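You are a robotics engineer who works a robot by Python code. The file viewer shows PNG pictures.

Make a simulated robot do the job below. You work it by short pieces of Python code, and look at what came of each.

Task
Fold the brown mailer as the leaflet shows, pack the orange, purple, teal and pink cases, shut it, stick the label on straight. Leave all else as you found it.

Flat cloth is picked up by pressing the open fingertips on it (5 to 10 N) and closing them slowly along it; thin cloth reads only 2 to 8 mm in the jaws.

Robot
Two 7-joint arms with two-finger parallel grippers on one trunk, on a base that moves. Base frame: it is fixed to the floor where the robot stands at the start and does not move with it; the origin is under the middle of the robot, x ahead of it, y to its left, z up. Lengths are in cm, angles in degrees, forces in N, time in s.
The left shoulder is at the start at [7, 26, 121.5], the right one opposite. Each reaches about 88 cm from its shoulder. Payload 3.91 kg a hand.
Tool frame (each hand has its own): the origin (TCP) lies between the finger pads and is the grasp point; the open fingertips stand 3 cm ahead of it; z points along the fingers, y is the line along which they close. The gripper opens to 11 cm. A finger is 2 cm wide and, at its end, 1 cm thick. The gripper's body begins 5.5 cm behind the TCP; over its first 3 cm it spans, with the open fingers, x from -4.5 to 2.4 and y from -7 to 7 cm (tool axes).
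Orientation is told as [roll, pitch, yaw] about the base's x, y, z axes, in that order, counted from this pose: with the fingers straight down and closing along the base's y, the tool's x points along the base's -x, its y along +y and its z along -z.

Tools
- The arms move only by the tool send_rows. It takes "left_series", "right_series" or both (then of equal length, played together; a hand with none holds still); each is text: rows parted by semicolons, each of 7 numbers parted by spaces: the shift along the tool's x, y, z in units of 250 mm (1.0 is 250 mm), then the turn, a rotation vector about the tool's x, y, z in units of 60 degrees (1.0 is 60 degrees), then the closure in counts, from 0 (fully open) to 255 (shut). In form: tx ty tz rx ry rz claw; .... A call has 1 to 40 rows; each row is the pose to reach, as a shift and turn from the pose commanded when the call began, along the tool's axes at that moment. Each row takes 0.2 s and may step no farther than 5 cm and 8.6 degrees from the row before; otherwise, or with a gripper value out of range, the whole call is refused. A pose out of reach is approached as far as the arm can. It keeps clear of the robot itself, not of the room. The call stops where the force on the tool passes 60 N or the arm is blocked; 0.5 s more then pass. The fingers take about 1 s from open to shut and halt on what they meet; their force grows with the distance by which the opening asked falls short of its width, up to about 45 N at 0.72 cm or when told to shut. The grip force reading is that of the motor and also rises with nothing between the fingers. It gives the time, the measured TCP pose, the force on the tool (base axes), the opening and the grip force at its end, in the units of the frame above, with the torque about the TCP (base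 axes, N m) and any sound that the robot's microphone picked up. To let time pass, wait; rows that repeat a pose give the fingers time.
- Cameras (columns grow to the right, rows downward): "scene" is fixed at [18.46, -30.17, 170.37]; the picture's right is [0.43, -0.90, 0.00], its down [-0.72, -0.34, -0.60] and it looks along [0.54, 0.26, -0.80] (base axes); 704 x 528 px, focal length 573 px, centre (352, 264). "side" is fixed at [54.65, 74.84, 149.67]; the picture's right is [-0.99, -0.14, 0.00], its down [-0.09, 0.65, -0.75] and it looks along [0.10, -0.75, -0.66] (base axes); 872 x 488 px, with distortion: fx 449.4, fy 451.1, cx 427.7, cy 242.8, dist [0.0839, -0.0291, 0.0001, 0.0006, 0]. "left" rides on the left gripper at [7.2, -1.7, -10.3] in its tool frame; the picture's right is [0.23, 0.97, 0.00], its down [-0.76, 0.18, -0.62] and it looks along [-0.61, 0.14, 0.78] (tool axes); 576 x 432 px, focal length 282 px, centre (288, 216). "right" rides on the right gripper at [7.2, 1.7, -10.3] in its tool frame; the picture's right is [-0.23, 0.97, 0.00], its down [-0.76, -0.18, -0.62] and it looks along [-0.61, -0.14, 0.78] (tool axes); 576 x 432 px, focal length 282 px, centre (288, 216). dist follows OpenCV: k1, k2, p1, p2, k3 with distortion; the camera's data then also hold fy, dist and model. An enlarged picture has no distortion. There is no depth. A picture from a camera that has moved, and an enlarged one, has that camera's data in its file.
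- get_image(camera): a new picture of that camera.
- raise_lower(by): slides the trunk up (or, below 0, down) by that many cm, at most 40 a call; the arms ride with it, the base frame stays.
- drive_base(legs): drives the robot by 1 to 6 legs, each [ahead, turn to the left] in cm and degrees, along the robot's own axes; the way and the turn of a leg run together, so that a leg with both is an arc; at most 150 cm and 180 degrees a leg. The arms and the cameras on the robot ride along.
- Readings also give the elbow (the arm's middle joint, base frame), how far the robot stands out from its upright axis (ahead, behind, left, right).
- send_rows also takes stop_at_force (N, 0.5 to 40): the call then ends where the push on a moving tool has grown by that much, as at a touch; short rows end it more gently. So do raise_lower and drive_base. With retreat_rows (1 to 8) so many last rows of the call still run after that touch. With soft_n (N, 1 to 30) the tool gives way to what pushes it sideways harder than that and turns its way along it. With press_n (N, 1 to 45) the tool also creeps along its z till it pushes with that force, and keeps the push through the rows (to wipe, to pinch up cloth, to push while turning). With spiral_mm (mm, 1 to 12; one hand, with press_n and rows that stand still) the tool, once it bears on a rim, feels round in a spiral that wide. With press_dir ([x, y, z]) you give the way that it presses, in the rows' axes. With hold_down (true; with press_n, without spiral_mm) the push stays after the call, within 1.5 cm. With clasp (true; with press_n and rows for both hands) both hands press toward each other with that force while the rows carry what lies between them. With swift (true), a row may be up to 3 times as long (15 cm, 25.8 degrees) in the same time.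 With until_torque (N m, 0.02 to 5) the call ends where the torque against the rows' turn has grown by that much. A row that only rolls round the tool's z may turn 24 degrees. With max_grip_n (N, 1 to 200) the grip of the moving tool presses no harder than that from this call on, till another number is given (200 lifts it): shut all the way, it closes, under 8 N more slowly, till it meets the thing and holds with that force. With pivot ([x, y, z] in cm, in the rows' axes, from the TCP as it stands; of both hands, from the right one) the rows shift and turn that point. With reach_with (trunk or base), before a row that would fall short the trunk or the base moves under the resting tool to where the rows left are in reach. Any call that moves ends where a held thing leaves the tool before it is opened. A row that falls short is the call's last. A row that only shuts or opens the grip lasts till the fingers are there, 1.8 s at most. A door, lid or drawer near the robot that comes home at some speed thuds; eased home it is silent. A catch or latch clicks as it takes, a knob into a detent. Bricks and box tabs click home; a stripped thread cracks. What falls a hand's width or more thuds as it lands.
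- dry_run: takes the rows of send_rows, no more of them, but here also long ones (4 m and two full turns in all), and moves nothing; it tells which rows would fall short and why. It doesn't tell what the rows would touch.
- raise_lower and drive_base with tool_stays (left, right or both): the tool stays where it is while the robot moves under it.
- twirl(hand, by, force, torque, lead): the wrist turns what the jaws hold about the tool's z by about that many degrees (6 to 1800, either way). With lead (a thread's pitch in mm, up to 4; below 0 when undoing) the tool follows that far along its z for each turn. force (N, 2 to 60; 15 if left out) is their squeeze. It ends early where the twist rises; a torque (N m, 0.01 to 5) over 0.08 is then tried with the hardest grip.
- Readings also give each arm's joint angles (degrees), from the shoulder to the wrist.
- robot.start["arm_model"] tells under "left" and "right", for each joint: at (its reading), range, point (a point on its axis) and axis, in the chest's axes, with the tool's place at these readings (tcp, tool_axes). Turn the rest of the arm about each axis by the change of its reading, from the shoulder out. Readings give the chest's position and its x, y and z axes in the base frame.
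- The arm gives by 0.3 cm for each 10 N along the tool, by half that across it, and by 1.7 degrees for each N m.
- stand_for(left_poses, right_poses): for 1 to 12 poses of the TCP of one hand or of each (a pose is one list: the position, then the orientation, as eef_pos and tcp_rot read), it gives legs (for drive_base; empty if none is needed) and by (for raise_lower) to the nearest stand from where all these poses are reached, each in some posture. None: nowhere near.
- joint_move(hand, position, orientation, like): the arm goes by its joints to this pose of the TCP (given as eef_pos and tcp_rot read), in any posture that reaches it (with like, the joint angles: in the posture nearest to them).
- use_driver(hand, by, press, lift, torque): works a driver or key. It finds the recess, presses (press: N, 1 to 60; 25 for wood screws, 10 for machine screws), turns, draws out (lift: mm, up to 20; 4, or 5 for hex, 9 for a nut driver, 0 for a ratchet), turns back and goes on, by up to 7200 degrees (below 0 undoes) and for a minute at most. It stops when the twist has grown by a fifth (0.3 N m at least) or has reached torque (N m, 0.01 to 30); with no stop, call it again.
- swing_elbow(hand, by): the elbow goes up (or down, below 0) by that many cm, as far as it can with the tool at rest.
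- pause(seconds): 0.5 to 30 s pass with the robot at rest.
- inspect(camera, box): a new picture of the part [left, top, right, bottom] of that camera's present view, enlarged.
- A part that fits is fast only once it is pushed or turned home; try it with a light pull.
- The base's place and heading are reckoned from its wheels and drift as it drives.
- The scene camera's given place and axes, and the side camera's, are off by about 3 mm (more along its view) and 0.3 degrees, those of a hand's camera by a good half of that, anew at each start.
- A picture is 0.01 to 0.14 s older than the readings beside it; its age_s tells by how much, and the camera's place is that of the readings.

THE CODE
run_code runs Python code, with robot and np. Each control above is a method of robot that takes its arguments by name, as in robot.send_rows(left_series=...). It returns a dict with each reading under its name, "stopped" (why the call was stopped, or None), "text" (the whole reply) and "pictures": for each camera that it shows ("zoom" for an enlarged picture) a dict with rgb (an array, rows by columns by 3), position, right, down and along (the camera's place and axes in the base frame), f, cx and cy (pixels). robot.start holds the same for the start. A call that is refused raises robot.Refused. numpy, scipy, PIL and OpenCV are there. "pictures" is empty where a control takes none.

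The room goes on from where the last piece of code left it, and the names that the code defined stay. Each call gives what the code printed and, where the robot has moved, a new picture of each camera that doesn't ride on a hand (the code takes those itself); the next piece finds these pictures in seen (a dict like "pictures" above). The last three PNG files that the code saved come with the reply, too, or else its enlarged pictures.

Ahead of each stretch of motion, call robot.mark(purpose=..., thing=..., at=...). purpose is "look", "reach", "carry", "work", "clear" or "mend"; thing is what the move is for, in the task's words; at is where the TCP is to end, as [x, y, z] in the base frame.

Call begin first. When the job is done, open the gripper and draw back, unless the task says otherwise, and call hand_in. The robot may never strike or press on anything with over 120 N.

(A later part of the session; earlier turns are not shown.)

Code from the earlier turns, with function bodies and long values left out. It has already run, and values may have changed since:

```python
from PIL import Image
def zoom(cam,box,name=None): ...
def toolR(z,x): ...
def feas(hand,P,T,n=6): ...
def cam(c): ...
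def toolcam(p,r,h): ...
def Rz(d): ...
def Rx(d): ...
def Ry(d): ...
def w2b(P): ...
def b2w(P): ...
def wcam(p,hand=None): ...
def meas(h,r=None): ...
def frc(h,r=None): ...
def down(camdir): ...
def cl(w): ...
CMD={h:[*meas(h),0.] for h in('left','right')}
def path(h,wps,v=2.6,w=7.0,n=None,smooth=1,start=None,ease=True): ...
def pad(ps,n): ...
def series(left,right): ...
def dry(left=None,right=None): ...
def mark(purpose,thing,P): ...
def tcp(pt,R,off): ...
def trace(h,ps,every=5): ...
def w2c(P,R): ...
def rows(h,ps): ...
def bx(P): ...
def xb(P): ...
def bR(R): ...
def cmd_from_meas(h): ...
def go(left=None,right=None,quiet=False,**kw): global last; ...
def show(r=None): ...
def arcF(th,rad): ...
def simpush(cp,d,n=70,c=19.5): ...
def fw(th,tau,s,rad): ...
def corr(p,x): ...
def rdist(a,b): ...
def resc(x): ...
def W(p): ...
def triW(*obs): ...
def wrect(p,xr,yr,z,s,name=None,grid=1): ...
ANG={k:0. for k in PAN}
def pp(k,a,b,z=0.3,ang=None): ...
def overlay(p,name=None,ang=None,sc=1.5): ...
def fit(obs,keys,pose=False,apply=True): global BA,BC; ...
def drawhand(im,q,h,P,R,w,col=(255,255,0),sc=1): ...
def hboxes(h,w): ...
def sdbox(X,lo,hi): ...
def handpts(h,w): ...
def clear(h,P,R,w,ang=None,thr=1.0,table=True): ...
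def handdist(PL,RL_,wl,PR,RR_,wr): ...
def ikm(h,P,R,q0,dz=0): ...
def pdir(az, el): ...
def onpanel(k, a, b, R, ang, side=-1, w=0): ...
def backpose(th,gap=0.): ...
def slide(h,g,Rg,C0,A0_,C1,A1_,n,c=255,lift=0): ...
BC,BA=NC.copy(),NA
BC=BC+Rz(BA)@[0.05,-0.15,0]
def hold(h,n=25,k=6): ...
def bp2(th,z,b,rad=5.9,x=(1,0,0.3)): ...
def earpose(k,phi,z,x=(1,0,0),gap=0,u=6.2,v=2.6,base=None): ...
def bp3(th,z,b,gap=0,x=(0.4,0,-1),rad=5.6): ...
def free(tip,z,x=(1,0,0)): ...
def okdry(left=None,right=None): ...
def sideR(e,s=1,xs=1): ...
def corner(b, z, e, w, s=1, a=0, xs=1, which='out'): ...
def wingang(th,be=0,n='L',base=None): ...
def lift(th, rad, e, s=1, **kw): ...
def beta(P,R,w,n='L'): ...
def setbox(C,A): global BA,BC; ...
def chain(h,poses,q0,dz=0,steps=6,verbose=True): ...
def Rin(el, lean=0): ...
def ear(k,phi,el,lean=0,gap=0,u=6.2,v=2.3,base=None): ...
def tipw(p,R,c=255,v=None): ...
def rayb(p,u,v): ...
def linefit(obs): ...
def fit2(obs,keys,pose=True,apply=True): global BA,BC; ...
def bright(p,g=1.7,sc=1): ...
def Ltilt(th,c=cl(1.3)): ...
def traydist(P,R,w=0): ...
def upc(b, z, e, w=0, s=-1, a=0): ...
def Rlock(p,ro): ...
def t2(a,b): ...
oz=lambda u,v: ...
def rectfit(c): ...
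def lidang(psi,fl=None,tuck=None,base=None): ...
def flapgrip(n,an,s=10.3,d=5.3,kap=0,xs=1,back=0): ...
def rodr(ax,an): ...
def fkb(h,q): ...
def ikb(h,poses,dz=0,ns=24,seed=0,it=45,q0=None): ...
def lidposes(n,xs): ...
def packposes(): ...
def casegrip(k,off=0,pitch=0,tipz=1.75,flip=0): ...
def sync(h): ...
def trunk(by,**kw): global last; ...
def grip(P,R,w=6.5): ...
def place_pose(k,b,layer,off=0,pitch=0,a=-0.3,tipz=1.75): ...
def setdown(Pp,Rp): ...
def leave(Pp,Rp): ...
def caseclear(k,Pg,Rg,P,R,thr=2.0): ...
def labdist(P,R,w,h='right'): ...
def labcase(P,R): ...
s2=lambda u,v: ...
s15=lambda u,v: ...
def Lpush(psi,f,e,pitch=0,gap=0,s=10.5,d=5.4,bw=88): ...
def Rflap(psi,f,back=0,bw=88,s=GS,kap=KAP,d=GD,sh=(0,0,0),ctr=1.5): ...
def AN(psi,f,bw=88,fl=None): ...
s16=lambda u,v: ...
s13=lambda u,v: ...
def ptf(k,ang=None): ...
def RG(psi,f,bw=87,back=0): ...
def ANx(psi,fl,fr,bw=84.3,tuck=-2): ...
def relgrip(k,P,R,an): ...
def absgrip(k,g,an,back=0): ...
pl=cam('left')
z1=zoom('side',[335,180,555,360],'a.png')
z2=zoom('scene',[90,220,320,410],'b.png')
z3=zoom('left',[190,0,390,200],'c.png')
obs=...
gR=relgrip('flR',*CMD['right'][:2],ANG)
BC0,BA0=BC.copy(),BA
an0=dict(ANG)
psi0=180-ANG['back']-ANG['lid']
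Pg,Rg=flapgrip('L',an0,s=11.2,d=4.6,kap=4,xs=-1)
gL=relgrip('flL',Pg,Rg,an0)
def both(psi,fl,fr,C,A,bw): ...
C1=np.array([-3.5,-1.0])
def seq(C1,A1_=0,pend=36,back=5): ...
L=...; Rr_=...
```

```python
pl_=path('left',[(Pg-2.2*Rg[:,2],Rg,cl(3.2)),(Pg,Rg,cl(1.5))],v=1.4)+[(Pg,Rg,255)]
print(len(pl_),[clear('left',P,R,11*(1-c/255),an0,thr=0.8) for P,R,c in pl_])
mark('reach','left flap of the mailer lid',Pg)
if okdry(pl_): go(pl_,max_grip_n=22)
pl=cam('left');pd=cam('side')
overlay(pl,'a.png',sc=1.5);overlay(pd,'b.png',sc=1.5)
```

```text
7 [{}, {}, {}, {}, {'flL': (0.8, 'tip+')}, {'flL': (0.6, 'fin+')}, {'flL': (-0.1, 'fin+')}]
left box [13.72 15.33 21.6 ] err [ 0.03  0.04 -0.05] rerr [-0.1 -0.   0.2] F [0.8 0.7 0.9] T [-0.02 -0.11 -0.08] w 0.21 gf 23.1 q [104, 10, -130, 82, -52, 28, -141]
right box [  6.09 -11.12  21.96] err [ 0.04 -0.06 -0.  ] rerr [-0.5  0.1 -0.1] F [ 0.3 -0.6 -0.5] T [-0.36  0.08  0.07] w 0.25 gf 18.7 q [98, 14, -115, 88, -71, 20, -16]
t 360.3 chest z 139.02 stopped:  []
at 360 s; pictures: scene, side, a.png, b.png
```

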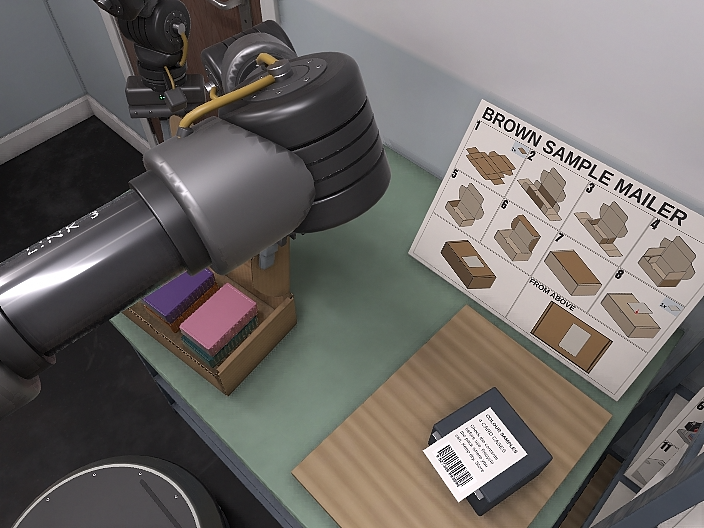

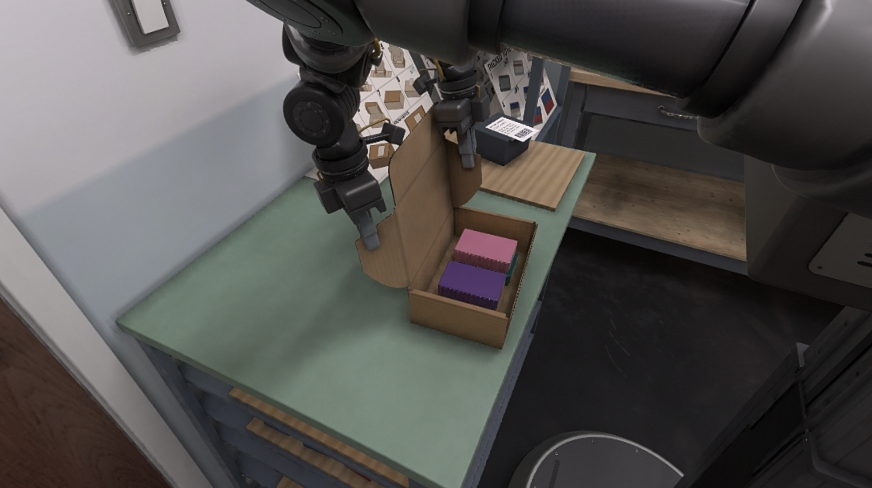

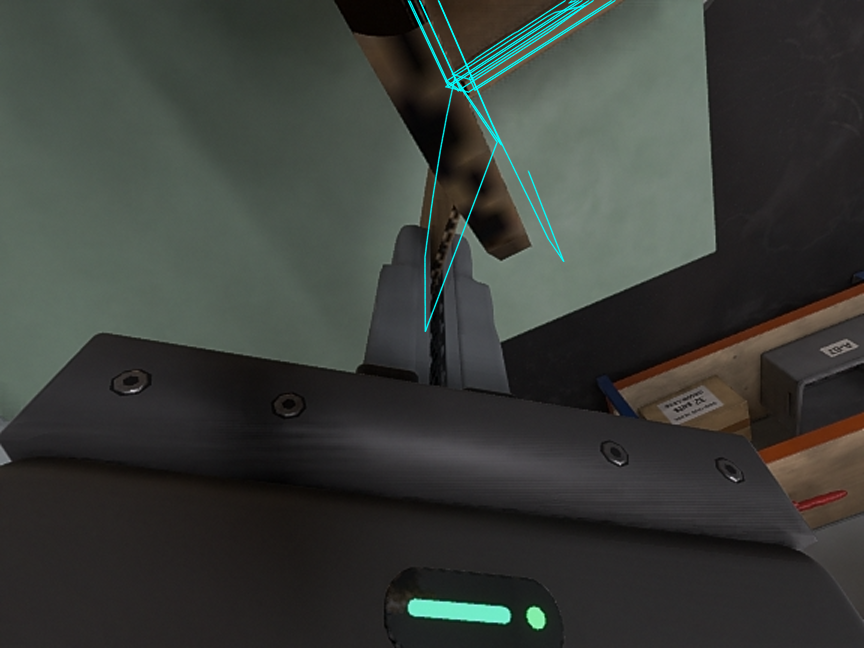

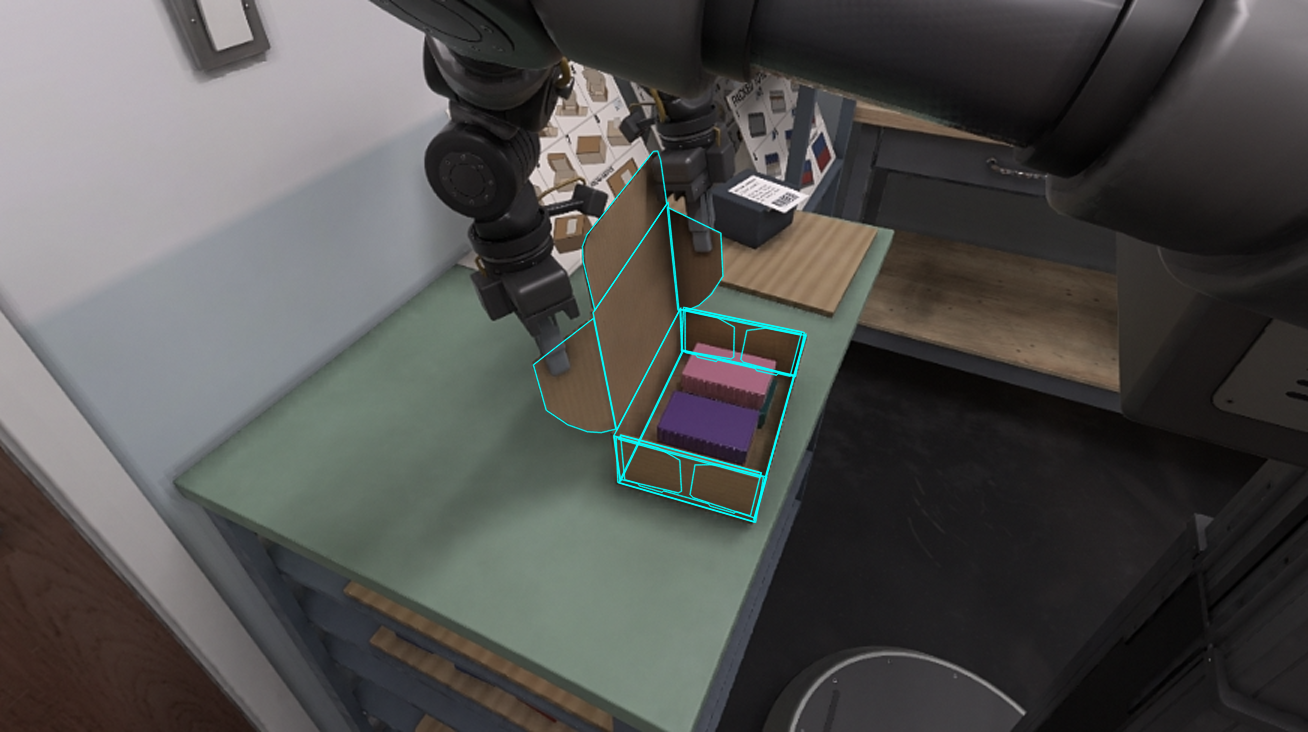

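```python
def ease(n,k=2.):
    u=np.linspace(0,1,n*20+1); sp=np.minimum(1,np.minimum(u,1-u)/(k/n)+1e-3); s=np.r_[0,np.cumsum((sp[1:]+sp[:-1])/2)]; return (s/s[-1])[20::20]
f0=an0['flL']
pl_=[absgrip('flL',gL,{**an0,'flL':f0+u*(97-f0)})+(255,) for u in ease(22)]
mark('work','left flap of the mailer lid',pl_[-1][0])
if okdry(pl_): go(pl_,stop_at_force=9)
pl=cam('left');pd=cam('side');pr=cam('right')
ANG['flL']=97
overlay(pd,'b.png',sc=1.5)
Image.fromarray(np.hstack([overlay(pl,sc=1.3),overlay(pr,sc=1.3)])).save('c.png')
```

```text
left box [ 5.72 11.29 22.64] err [-0.02  0.1  -0.02] rerr [0.3 0.  0.1] F [0.3 0.4 0.9] T [ 0.04 -0.09 -0.02] w 0.21 gf 23.5 q [98, 10, -111, 100, -70, 8, 13]
right box [  6.09 -11.09  21.97] err [ 0.04 -0.03  0.01] rerr [-0.5  0.2  0. ] F [-0.2  0.  -0.7] T [-0.32  0.05  0.11] w 0.25 gf 18.9 q [98, 14, -115, 88, -71, 20, -16]
t 365.6 chest z 139.05 stopped:  []
at 366 s; pictures: scene, side, b.png, c.png
```

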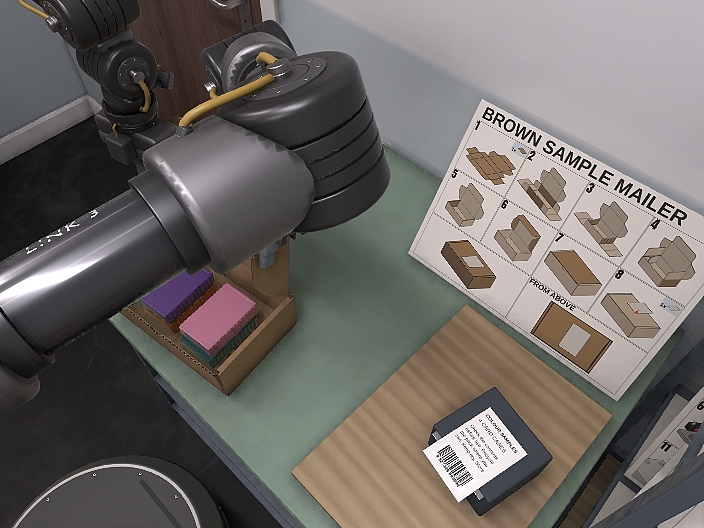

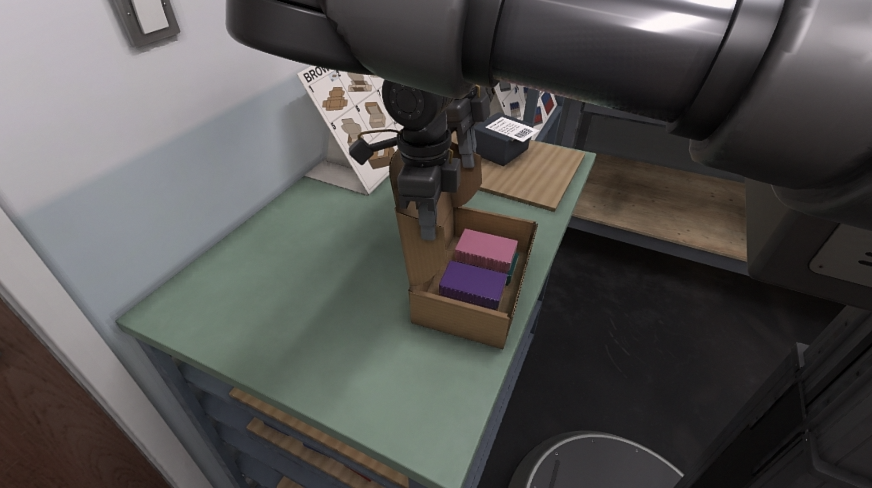

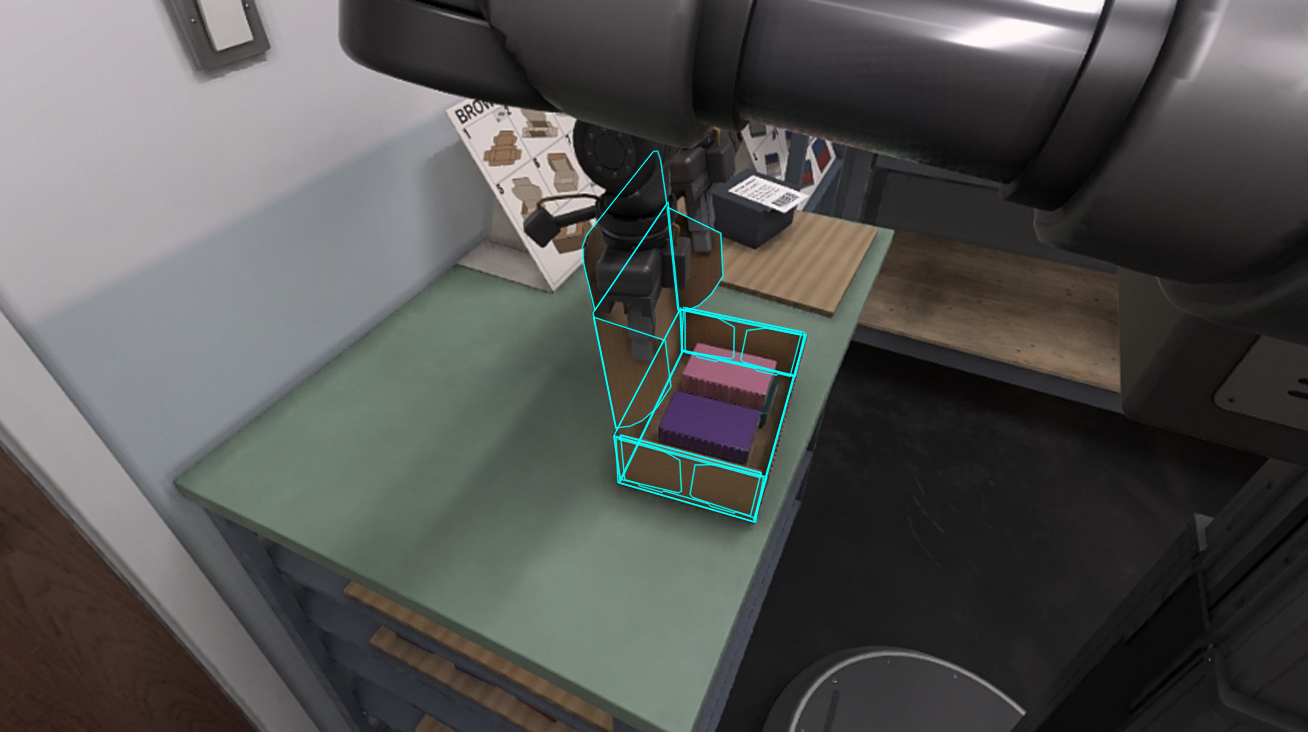

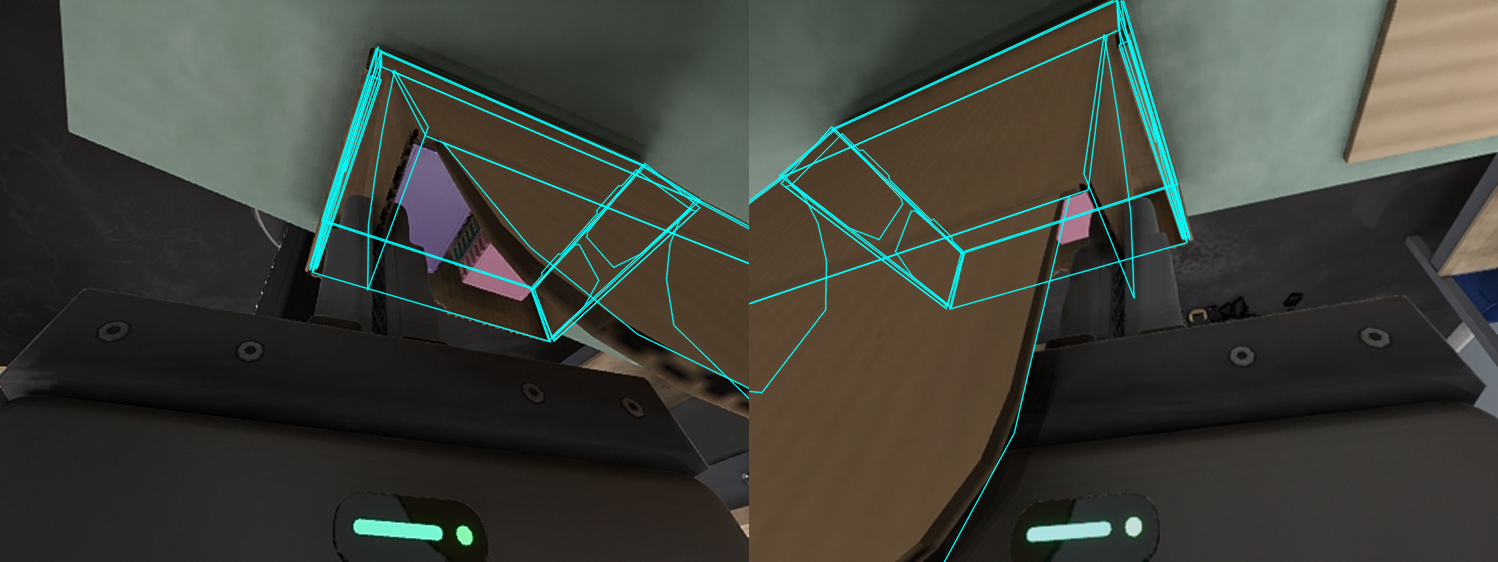

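```python
def frontR(e,yaw,xs):
    z=Rz(yaw)@np.array([np.cos(np.radians(e)),0,-np.sin(np.radians(e))]); return toolR(z,Rz(yaw)@np.array([0,xs,0.]))
BC0,BA0=BC.copy(),BA; an0=dict(ANG)
for C in[(-2,-1),(1,-1),(3,-1)]:
    setbox(C,0); print(C)
    m,q=ikb('left',[tipw((-5.5,11,9.3),Rz(y)@sideR(e,1))[:2] for e in(10,20) for y in(0,20,40)]); print(' L stop',m,q[0],q[1])
    for xs in(1,-1):
        for e in(35,45,55):
            for yaw in(0,25):
                m,q=ikb('right',[tipw(p,frontR(e,yaw,xs))[:2] for p in[(-8,1,25),(-9,1,19.5),(-6,1,14),(-6,1,10)]]); print(' R xs',xs,'e',e,'yaw',yaw,m,q[2])
setbox(BC0,BA0)
```

```text
(-2, -1)
 L stop [62 48 40 55 42 33] [ 41  42 -81  82 -19  42 -57] [ 40  47 -96  96  15  21 -44]
 R xs 1 e 35 yaw 0 [-9 -3  6 12] [ -4 -17 -55 111  78 -37  46]
 R xs 1 e 35 yaw 25 [ 7  8 23 29] [  9   8 -65 121  57 -61  70]
 R xs 1 e 45 yaw 0 [-7 -3  6 13] [  68    0 -130  114   65 -109  159]
 R xs 1 e 45 yaw 25 [ 8 12 23 29] [ 40  19 -93 121  43 -84 121]
 R xs 1 e 55 yaw 0 [ 2 -1  8  6] [  37    9  -79  115   12 -107  157]
 R xs 1 e 55 yaw 25 [12 12 21 22] [ 18   8 -55 120  10 -94 113]
 R xs -1 e 35 yaw 0 [-8 -3  8 12] [  59    7 -113  115    3 -107   19]
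 R xs -1 e 35 yaw 25 [ 7 12 23 29] [  11    9  -68  121   59  -62 -108]
 R xs -1 e 45 yaw 0 [-5 -2 10 15] [  49   11  -97  116   10 -105   -2]
 R xs -1 e 45 yaw 25 [ 8 12 23 28] [ 28  16 -59 121 -42 -84  -6]
 R xs -1 e 55 yaw 0 [ 3  0  8 15] [  24    3  -56  115  -25 -107  -10]
 R xs -1 e 55 yaw 25 [12 13 20 28] [  89   -2 -121  118  -64  -50   92]
(1, -1)
 L stop [63 53 43 61 47 37] [ 45  40 -83  76 -18  46 -55] [ 27  43 -65  91 -10  23 -53]
 R xs 1 e 35 yaw 0 [-4  2 10 17] [  43    8  -81  110  -49 -105 -142]
 R xs 1 e 35 yaw 25 [11  9 27 33] [ 33  18 -89 117  55 -68 104]
 R xs 1 e 45 yaw 0 [-3  2 12 17] [  55    9 -106  111   37 -102  160]
 R xs 1 e 45 yaw 25 [13 16 27 32] [ 22  10 -69 117  53 -80  85]
 R xs 1 e 55 yaw 0 [ 6  3 11 10] [  42    9  -84  110   32 -104  143]
 R xs 1 e 55 yaw 25 [17 18 24 26] [  87    3 -117  114  -60  -48 -100]
 R xs -1 e 35 yaw 0 [-2  2 13 17] [  59    8 -110  112    4 -102   15]
 R xs -1 e 35 yaw 25 [11 15 27 33] [ 36  18 -93 117  56 -69 -73]
 R xs -1 e 45 yaw 0 [-1  2 14 19] [  43   11  -83  112   -6 -101   -1]
 R xs -1 e 45 yaw 25 [13 16 27 32] [ 31  15 -56 117 -49 -80  -1]
 R xs -1 e 55 yaw 0 [ 7  5 10 18] [  24    1  -49  110  -33 -105  -10]
 R xs -1 e 55 yaw 25 [17 19 24 27] [  87    3 -117  114  -60  -48   80]
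(3, -1)
 L stop [60 57 47 60 50 40] [ 47  37 -85  71 -18  49 -54] [ 30  42 -68  87  -9  25 -52]
 R xs 1 e 35 yaw 0 [ 0  5 14 20] [  45    8  -81  107  -48 -101 -142]
 R xs 1 e 35 yaw 25 [14 18 29 35] [ 35  20 -86 115  39 -68 118]
 R xs 1 e 45 yaw 0 [ 0  4 15 21] [  53    9 -103  108   39 -100  154]
 R xs 1 e 45 yaw 25 [16 19 30 34] [  75   11 -108  113  -54  -64 -119]
 R xs 1 e 55 yaw 0 [ 8  6 13 12] [  39    8  -78  107   29 -102  140]
 R xs 1 e 55 yaw 25 [21 22 26 29] [  85    6 -114  110  -58  -47 -107]
 R xs -1 e 35 yaw 0 [ 1  5 16 20] [  56   10 -103  109   -5  -99   17]
 R xs -1 e 35 yaw 25 [14 18 29 35] [ 27  18 -76 115  39 -67 -72]
 R xs -1 e 45 yaw 0 [ 1  5 17 22] [ 45  11 -86 110   6 -98 -10]
 R xs -1 e 45 yaw 25 [16 19 30 35] [ 33  15 -57 114 -47 -77  -3]
 R xs -1 e 55 yaw 0 [ 9  7 12 20] [  25    0  -46  107  -35 -103   -9]
 R xs -1 e 55 yaw 25 [21 22 26 28] [  85    6 -114  110  -58  -47   73]
at 366 s; pictures: none, as the robot has not moved
```

```python
C1=np.array([4.0,-1.0]); bw=ANG['back']; fr0=ANG['flR']
gR=relgrip('flR',*CMD['right'][:2],ANG); gL=relgrip('flL',*CMD['left'][:2],ANG)
L=[];Rr_=[]
us=ease(14,4.)
for u in us:
    l,r=both(psi0+(74-psi0)*u**1.5,97,fr0+(97-fr0)*u,BC0[:2]+u*(C1-BC0[:2]),BA0*(1-u),bw); dz=np.array([0,0,0.12*min(1,u*10)])
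    L.append((l[0]+dz,l[1],255)); Rr_.append((r[0]+dz,r[1],255))
L2=[];R2=[]
for p in np.arange(70,35,-4):
    l,r=both(p,97,97,C1,0,bw); L2.append(l+(255,)); R2.append(r+(255,))
for k in range(1,6): L2.append((l[0]-k*l[1][:,2],l[1],255)); R2.append((r[0]-k*r[1][:,2],r[1],255))
dry(L+L2,Rr_+R2); print(len(L),len(L2))
```

```text
left hand would fall short: row 24, 25, 26, 27, 28 (row 24: joint 3, 5 at its end (1 is at the shoulder); short by 0.9 cm and 0.0 degrees; another posture of the arm reaches the last pose; with reach_with the robot looks for a place from which the rows are in reach)
14 14
at 366 s; pictures: scene, side
```

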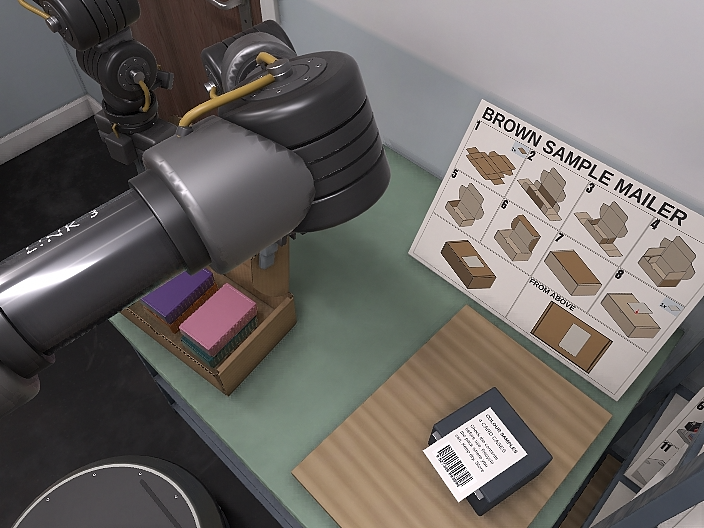

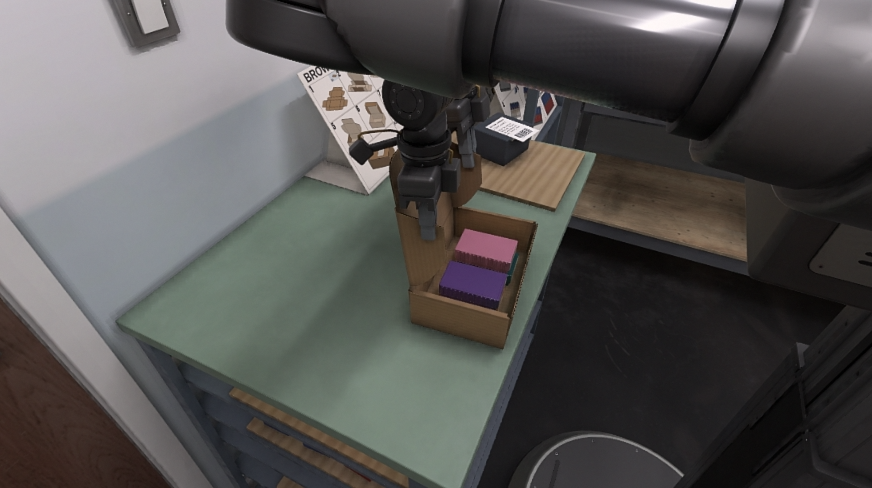

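```python
mark('carry','brown mailer',Rr_[-1][0])
if okdry(L,Rr_): go(L,Rr_,max_grip_n=24)
setbox(C1,0); ANG.update(ANx(74,97,97,bw))
pl=cam('left');pd=cam('side');pr=cam('right');ps=cam('scene')
overlay(pd,'b.png',sc=1.5);overlay(ps,'a.png',sc=1.5)
Image.fromarray(np.hstack([overlay(pl,sc=1.3),overlay(pr,sc=1.3)])).save('c.png')
```

```text
left box [15.34 12.54 20.3 ] err [-0.03  0.09 -0.12] rerr [0.4 0.1 0. ] F [-0.5  1.   1.6] T [ 0.07  0.05 -0.05] w 0.21 gf 23.7 q [97, 12, -117, 96, -62, -16, 1]
right box [13.49 -9.82 19.99] err [0.1  0.03 0.08] rerr [ 0.1  0.3 -0.4] F [ 0.7 -0.5 -2.3] T [-0.49  0.2  -0.08] w 0.25 gf 22.8 q [95, 14, -115, 89, -62, -4, -10]
t 369.3 chest z 139.05 stopped:  []
at 369 s; pictures: scene, side, b.png, a.png, c.png
```

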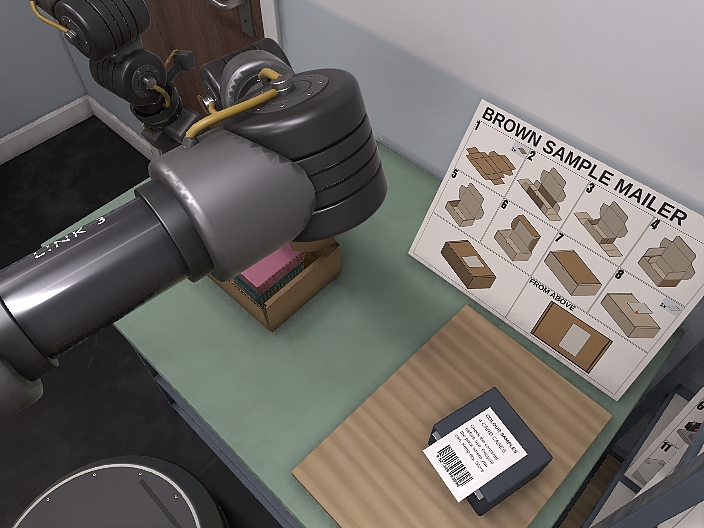

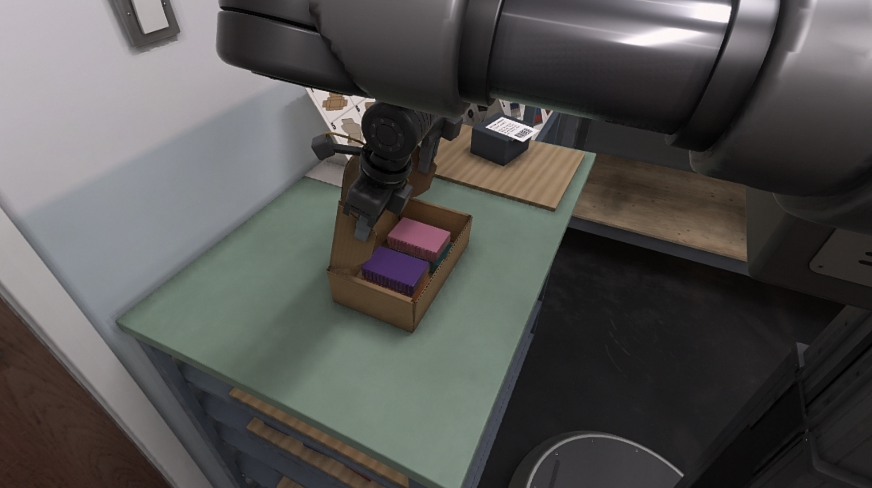

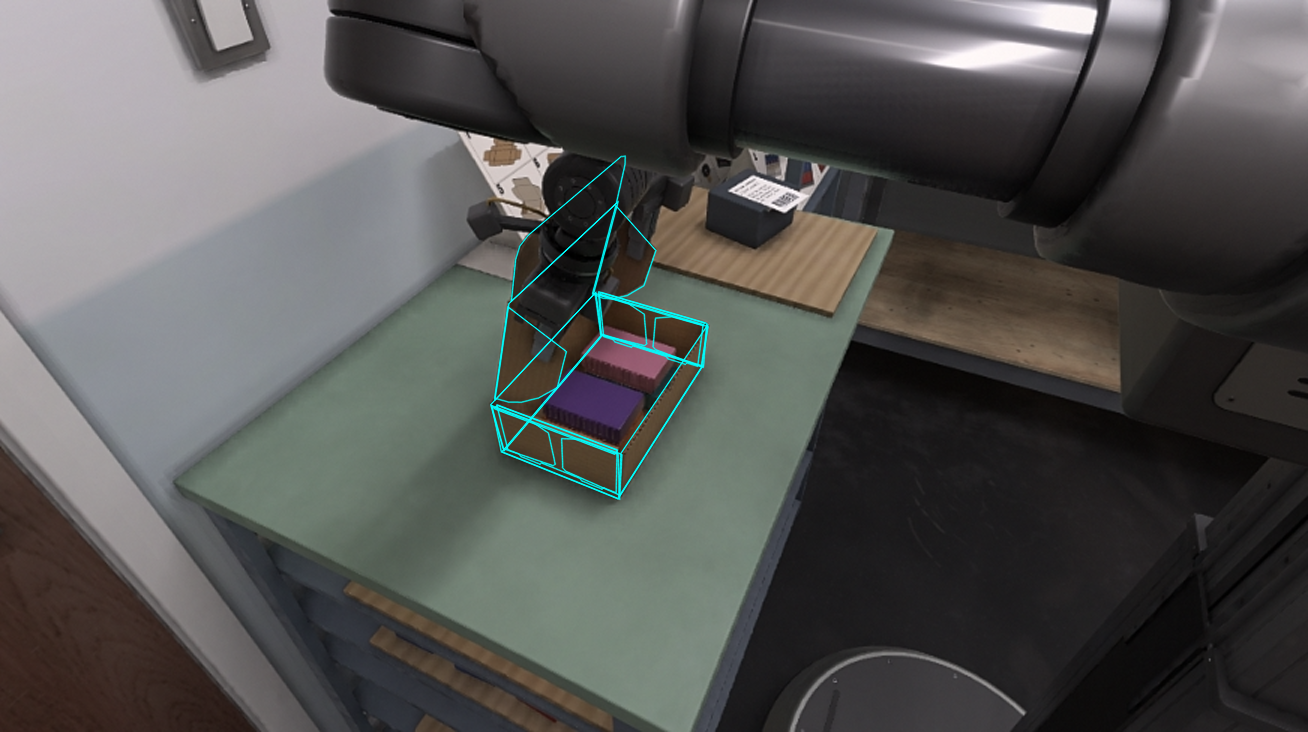

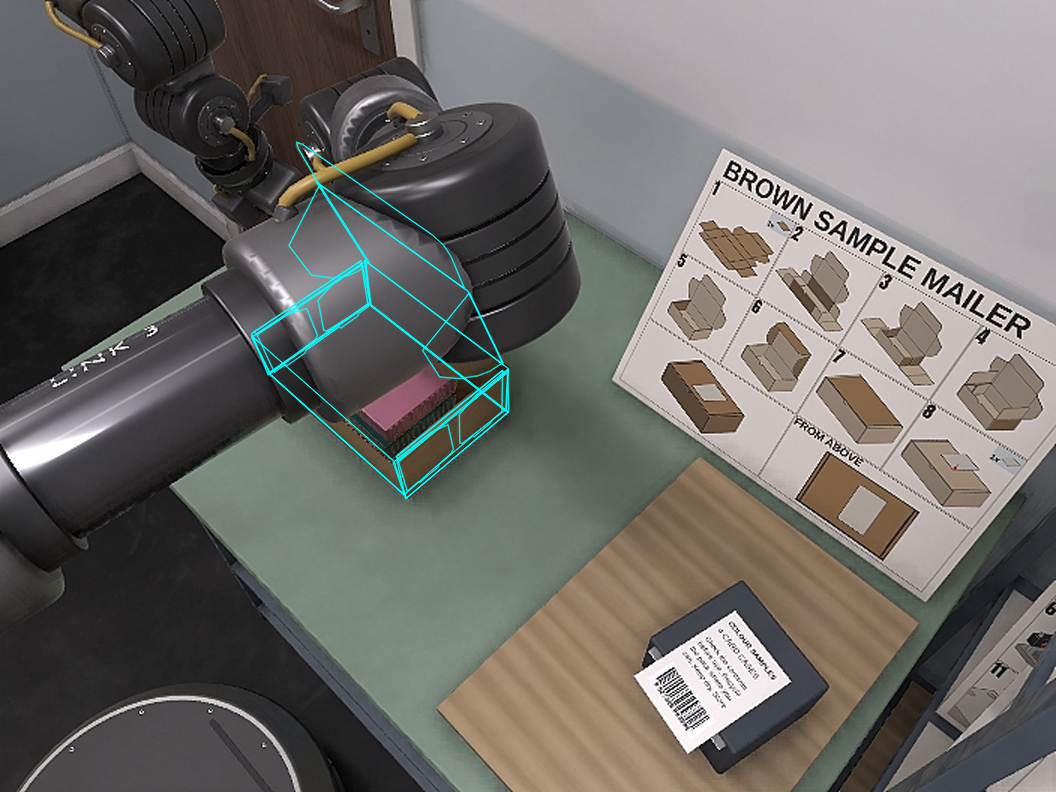

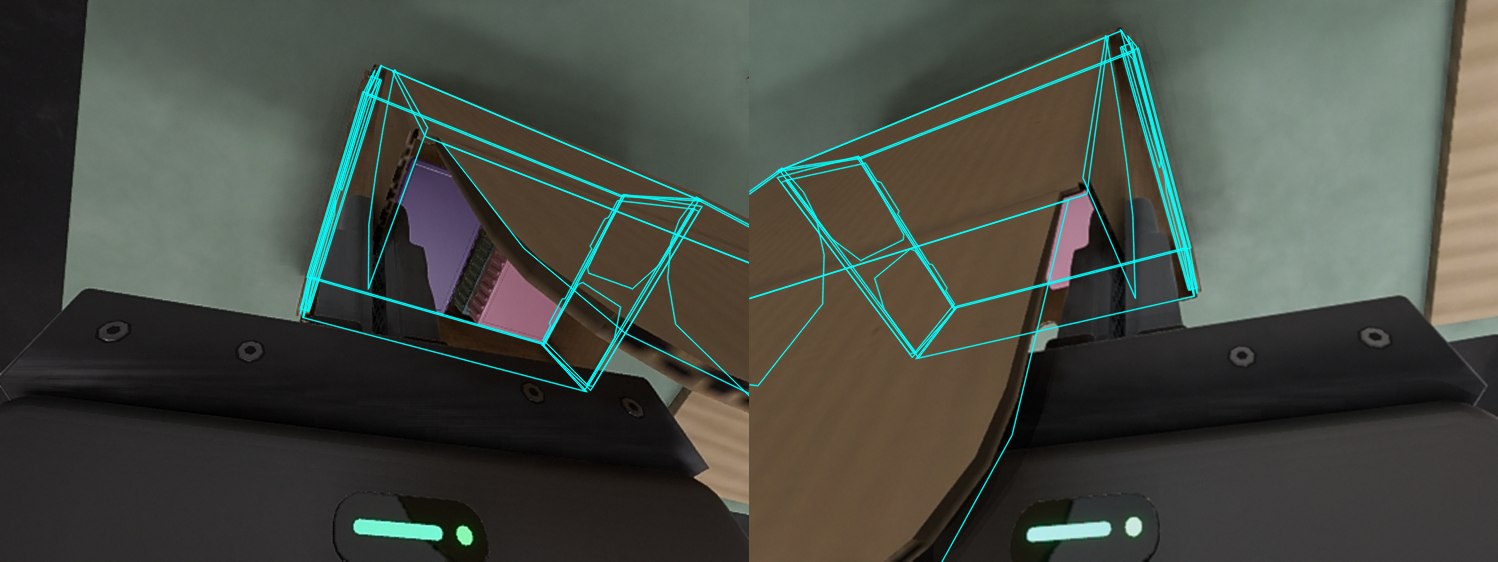

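```python
z1=zoom('left',[220,30,380,190]); z2=zoom('right',[210,10,370,170]); z3=zoom('side',[315,190,485,340],'b.png')
Image.fromarray(np.hstack([bright(z1) if False else np.clip(np.asarray(z1['rgb'],float)*1.8,0,255),np.clip(np.asarray(z2['rgb'],float)*1.8,0,255)]).astype(np.uint8)).save('a.png')
```

```text
at 369 s; pictures: b.png, a.png
```

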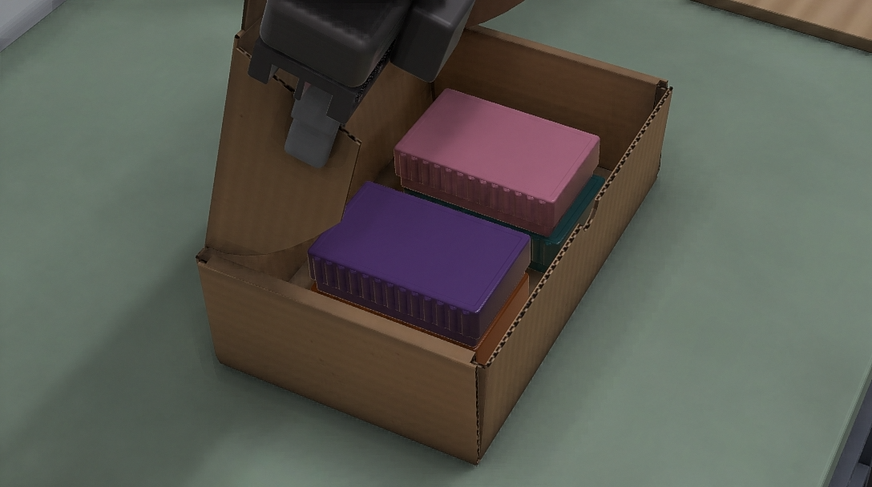

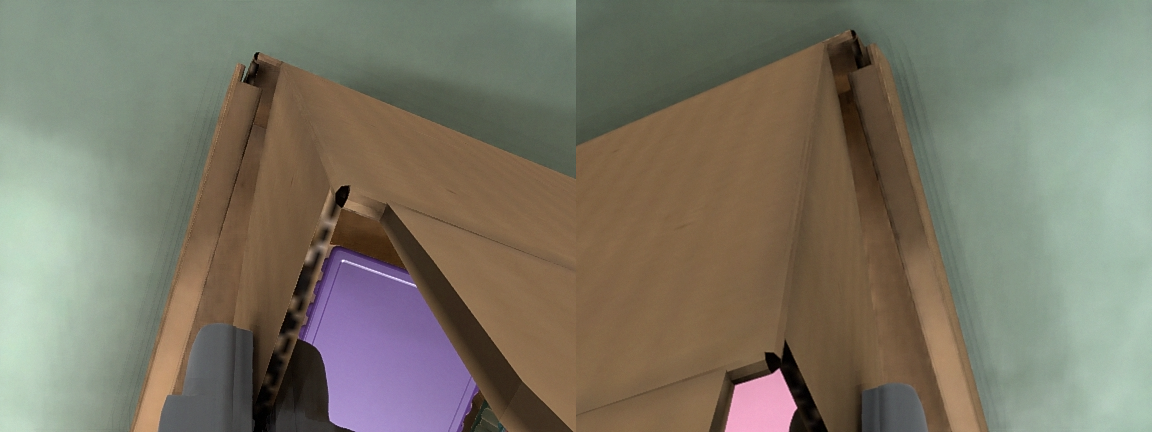

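```python
def topR(e,yaw):  # camera on top, jaws closing level; yaw 0 = pointing +a
    z=Rz(yaw)@np.array([np.cos(np.radians(e)),0,-np.sin(np.radians(e))]); return toolR(z,(0,0,1.))
PE=42
L=[];Rr_=[]
for u in ease(9,2.):
    l,r=both(74+(PE-74)*u,97,97,C1,0,bw); dz=np.array([0,0,0.12*(1-u**3)])
    L.append((l[0]+dz,l[1],255)); Rr_.append((r[0]+dz,r[1],255))
anE=ANx(PE,90,97,bw)
print(clear('left',L[-1][0],L[-1][1],.26,anE,thr=2.5),clear('right',Rr_[-1][0],Rr_[-1][1],.26,anE,thr=2.5))
def Lwall(e,b=12.5,z=8.2,a=-6.3):
    R=bR(topR(e,-90)); return tcp(bx((a,b,z)),R,(-1,0,3)),R
def Lexit(P0,R0):
    tip=P0+3*R0[:,2]; R1=Rz(-9)@Ry(7)@R0
    w0=(P0,R0,cl(1.6))
    w1=(tcp(tip-3.9*R0[:,2]+[0,0.5,0],R1,(0,0,3)),R1,cl(2.6))
    R2=bR(topR(42,-35)); w2=(tcp(bx((-6.8,15.5,14.6)),R2,(0,0,3)),R2,cl(1.5))
    P4,R4=Lwall(35)
    return [w0,w1,w2,(P4+[0,1.6,2.2],R4,255),(P4+[0,0.5,0.9],R4,255)]
pe=path('left',Lexit(*L[-1][:2]),start=L[-1],w=7.5,v=2.0)
for i,(P,R,c) in enumerate(pe):
    w=11*(1-c/255); print(i,xb(P+3*R[:,2]).round(1),round(w,1),clear('left',P,R,w,anE,thr=1.0))
dry(L+pe,Rr_)
print(ikb('left',[Lwall(35),Lwall(5)]))
```

```text
{'tuck': (2.0, 'cam'), 'flL': (-0.6, 'tip-')} {'tuck': (0.8, 'body'), 'flR': (-0.1, 'tip+')}
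0 [-2.8 11.2 12.2] 0.6 {'flL': (-0.4, 'tip-')}
1 [-3.4 11.3 12.7] 1.8 {'flL': (0.2, 'tip-')}
2 [-4.6 11.5 13.5] 2.2 {'flL': (0.7, 'tip-')}
3 [-5.6 12.  14.2] 2.5 {}
4 [-6.  12.7 14.5] 2.3 {}
5 [-6.2 13.6 14.5] 2.1 {}
6 [-6.5 14.4 14.6] 1.8 {}
7 [-6.6 15.1 14.5] 1.6 {}
8 [-6.7 15.2 14.2] 1.4 {}
9 [-6.6 14.9 13.8] 1.2 {}
10 [-6.5 14.6 13.4] 1.0 {}
11 [-6.4 14.3 13. ] 0.8 {}
12 [-6.4 14.1 12.6] 0.6 {}
13 [-6.3 13.9 12.1] 0.4 {}
14 [-6.3 13.7 11.7] 0.2 {}
15 [-6.4 13.4 11.1] 0.0 {'flL': (0.9, 'tip-')}
16 [-6.3 12.9 10.4] 0.0 {'flL': (0.4, 'tip-')}
17 [-6.3 12.4  9.9] 0.0 {'outL': (1.0, 'tip+'), 'topL': (1.0, 'tip+'), 'flL': (0.2, 'tip-')}
every row is in reach
(array([38, 45]), array([[  65,   41, -102,   87,  -22,   23, -134],
       [  51,   36, -101,   65,   11,   57, -127]]))
at 369 s; pictures: scene, side
```

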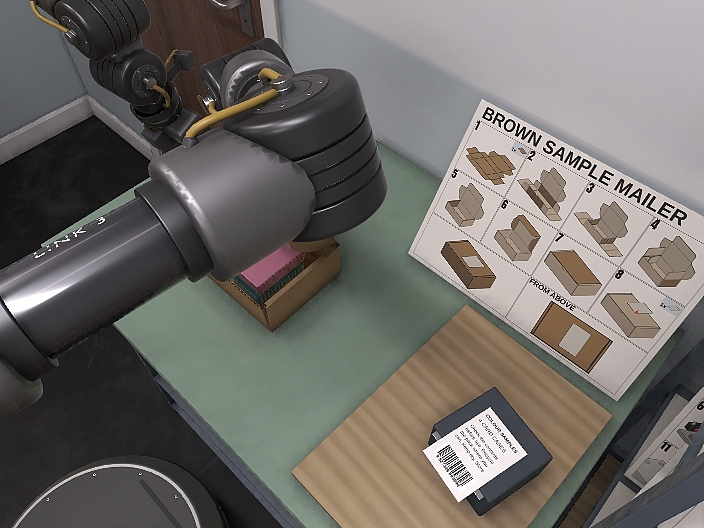

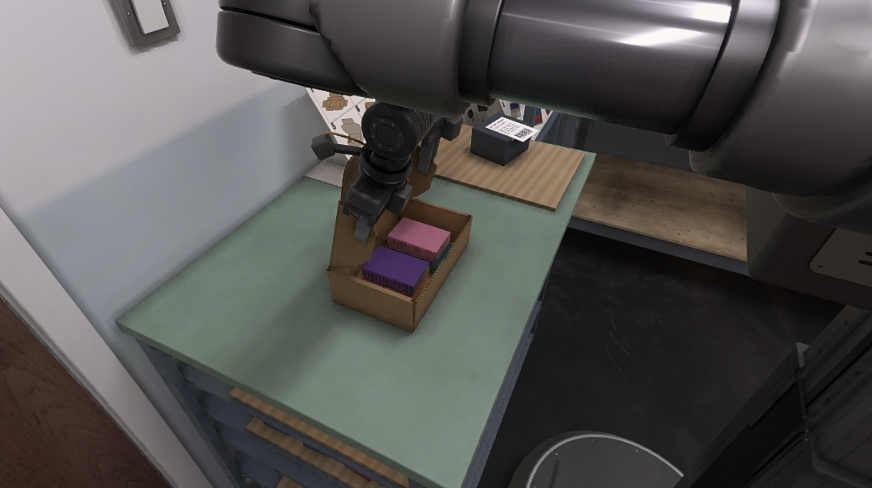

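```python
mark('work','lid of the brown mailer',Rr_[-1][0])
if okdry(L,Rr_): go(L,Rr_,stop_at_force=10)
ANG.update(ANx(PE,97,97,bw))
pl=cam('left');pd=cam('side');pr=cam('right');ps=cam('scene')
overlay(pd,'b.png',sc=1.5)
z1=zoom('left',[200,20,400,220]); z2=zoom('right',[190,0,390,200])
Image.fromarray(np.hstack([np.clip(np.asarray(z1['rgb'],float)*1.8,0,255),np.clip(np.asarray(z2['rgb'],float)*1.8,0,255)]).astype(np.uint8)).save('a.png')
```

```text
left box [-5.13 11.23 13.8 ] err [-0.03  0.01  0.06] rerr [0.3 0.1 0.3] F [-0.5  0.8  2.5] T [0.23 0.12 0.08] w 0.22 gf 23.4 q [86, -3, -133, 110, -84, -63, 50]
right box [ -4.2  -11.28  13.76] err [ 0.03  0.01 -0.05] rerr [ 0.5  0.2 -0.3] F [ 0.6  0.7 -1.8] T [-0.31 -0.15 -0.22] w 0.23 gf 22.1 q [88, 11, -126, 111, -60, -57, 14]
t 373.9 chest z 137.68 stopped: stopped in row 9 (left hand): the force on the tool changed by as much as was asked; the commanded pose now li []
at 374 s; pictures: scene, side, b.png, a.png
```

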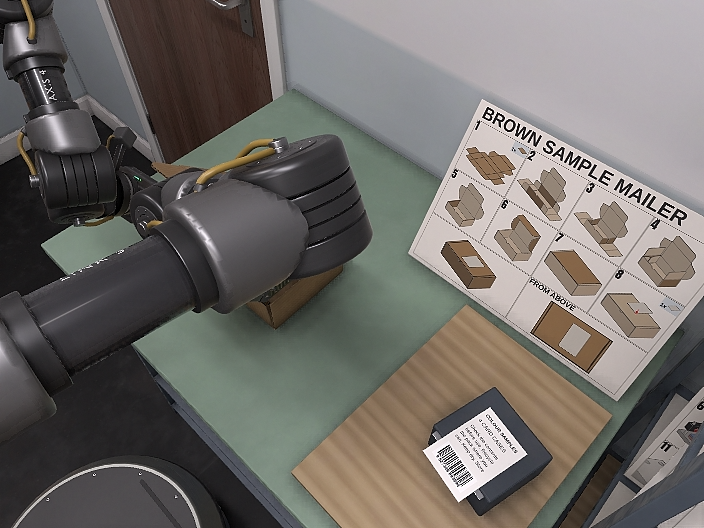

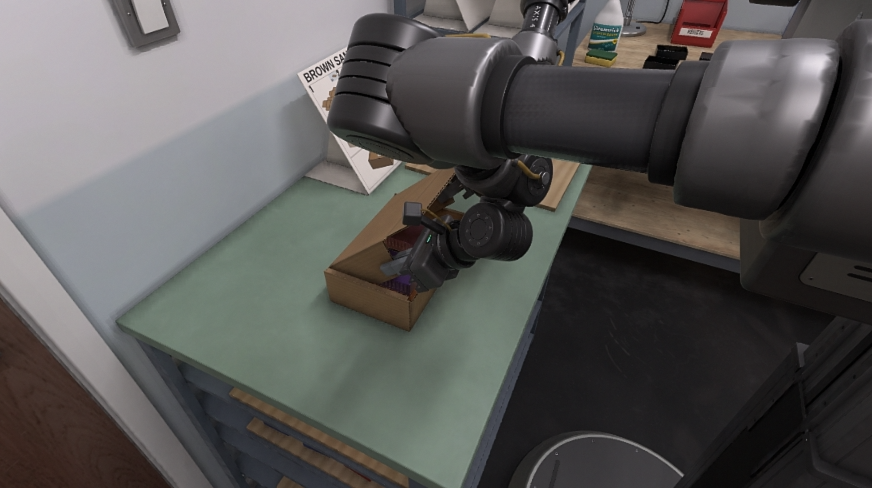

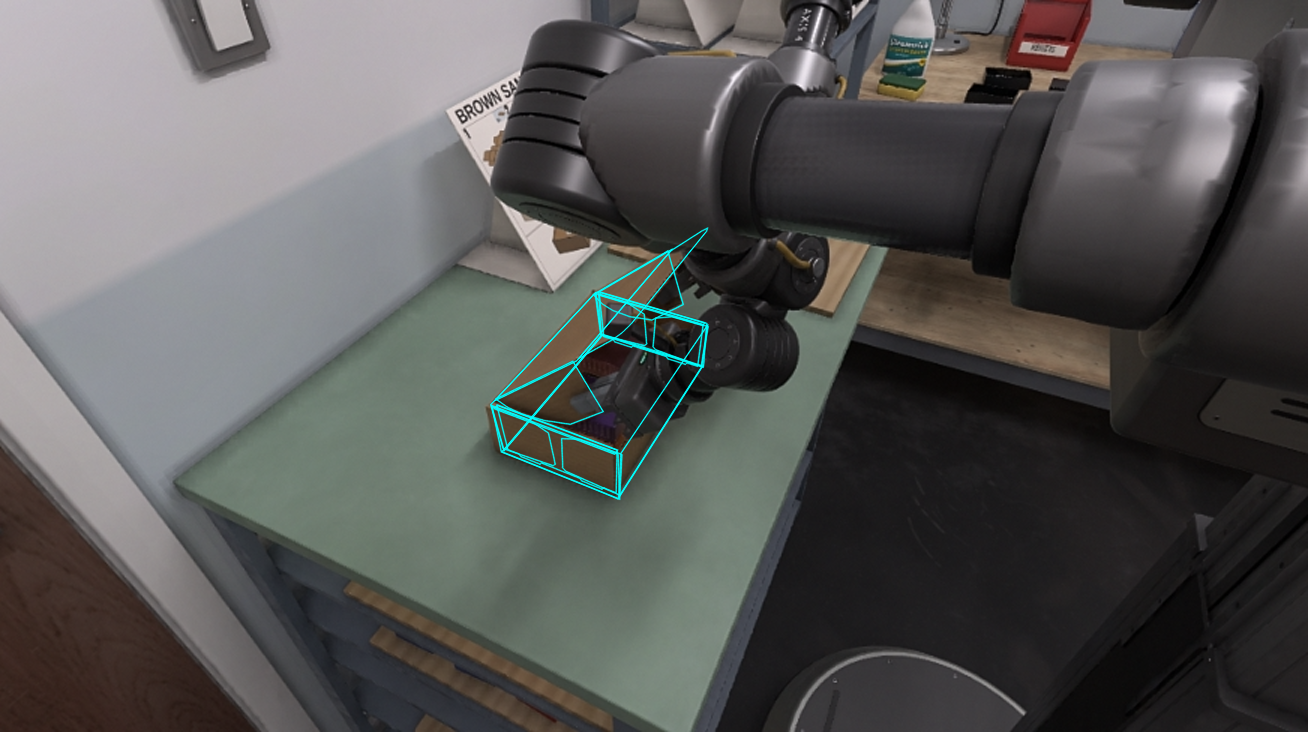

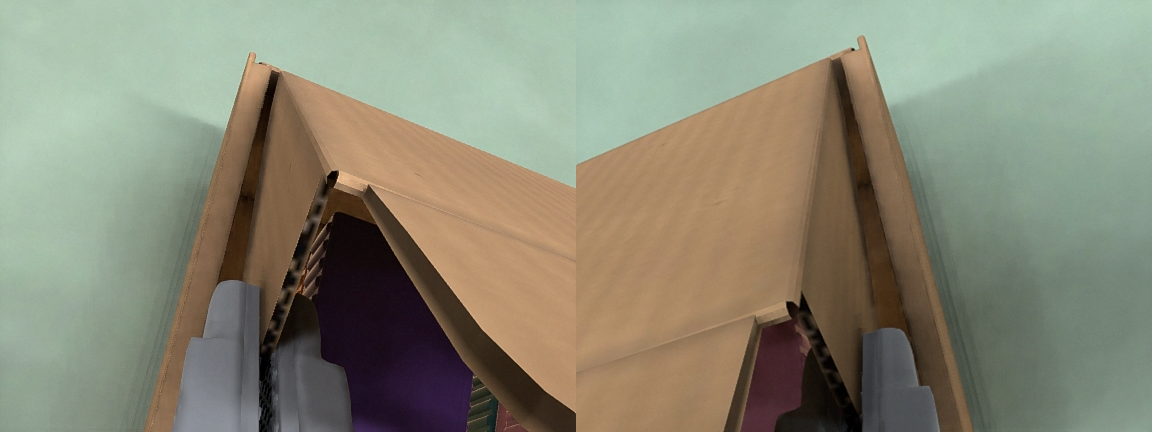

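```python
z3=zoom('side',[310,215,450,340],'a.png'); z4=zoom('scene',[220,240,360,345],'b.png')
```

```text
at 374 s; pictures: a.png, b.png
```

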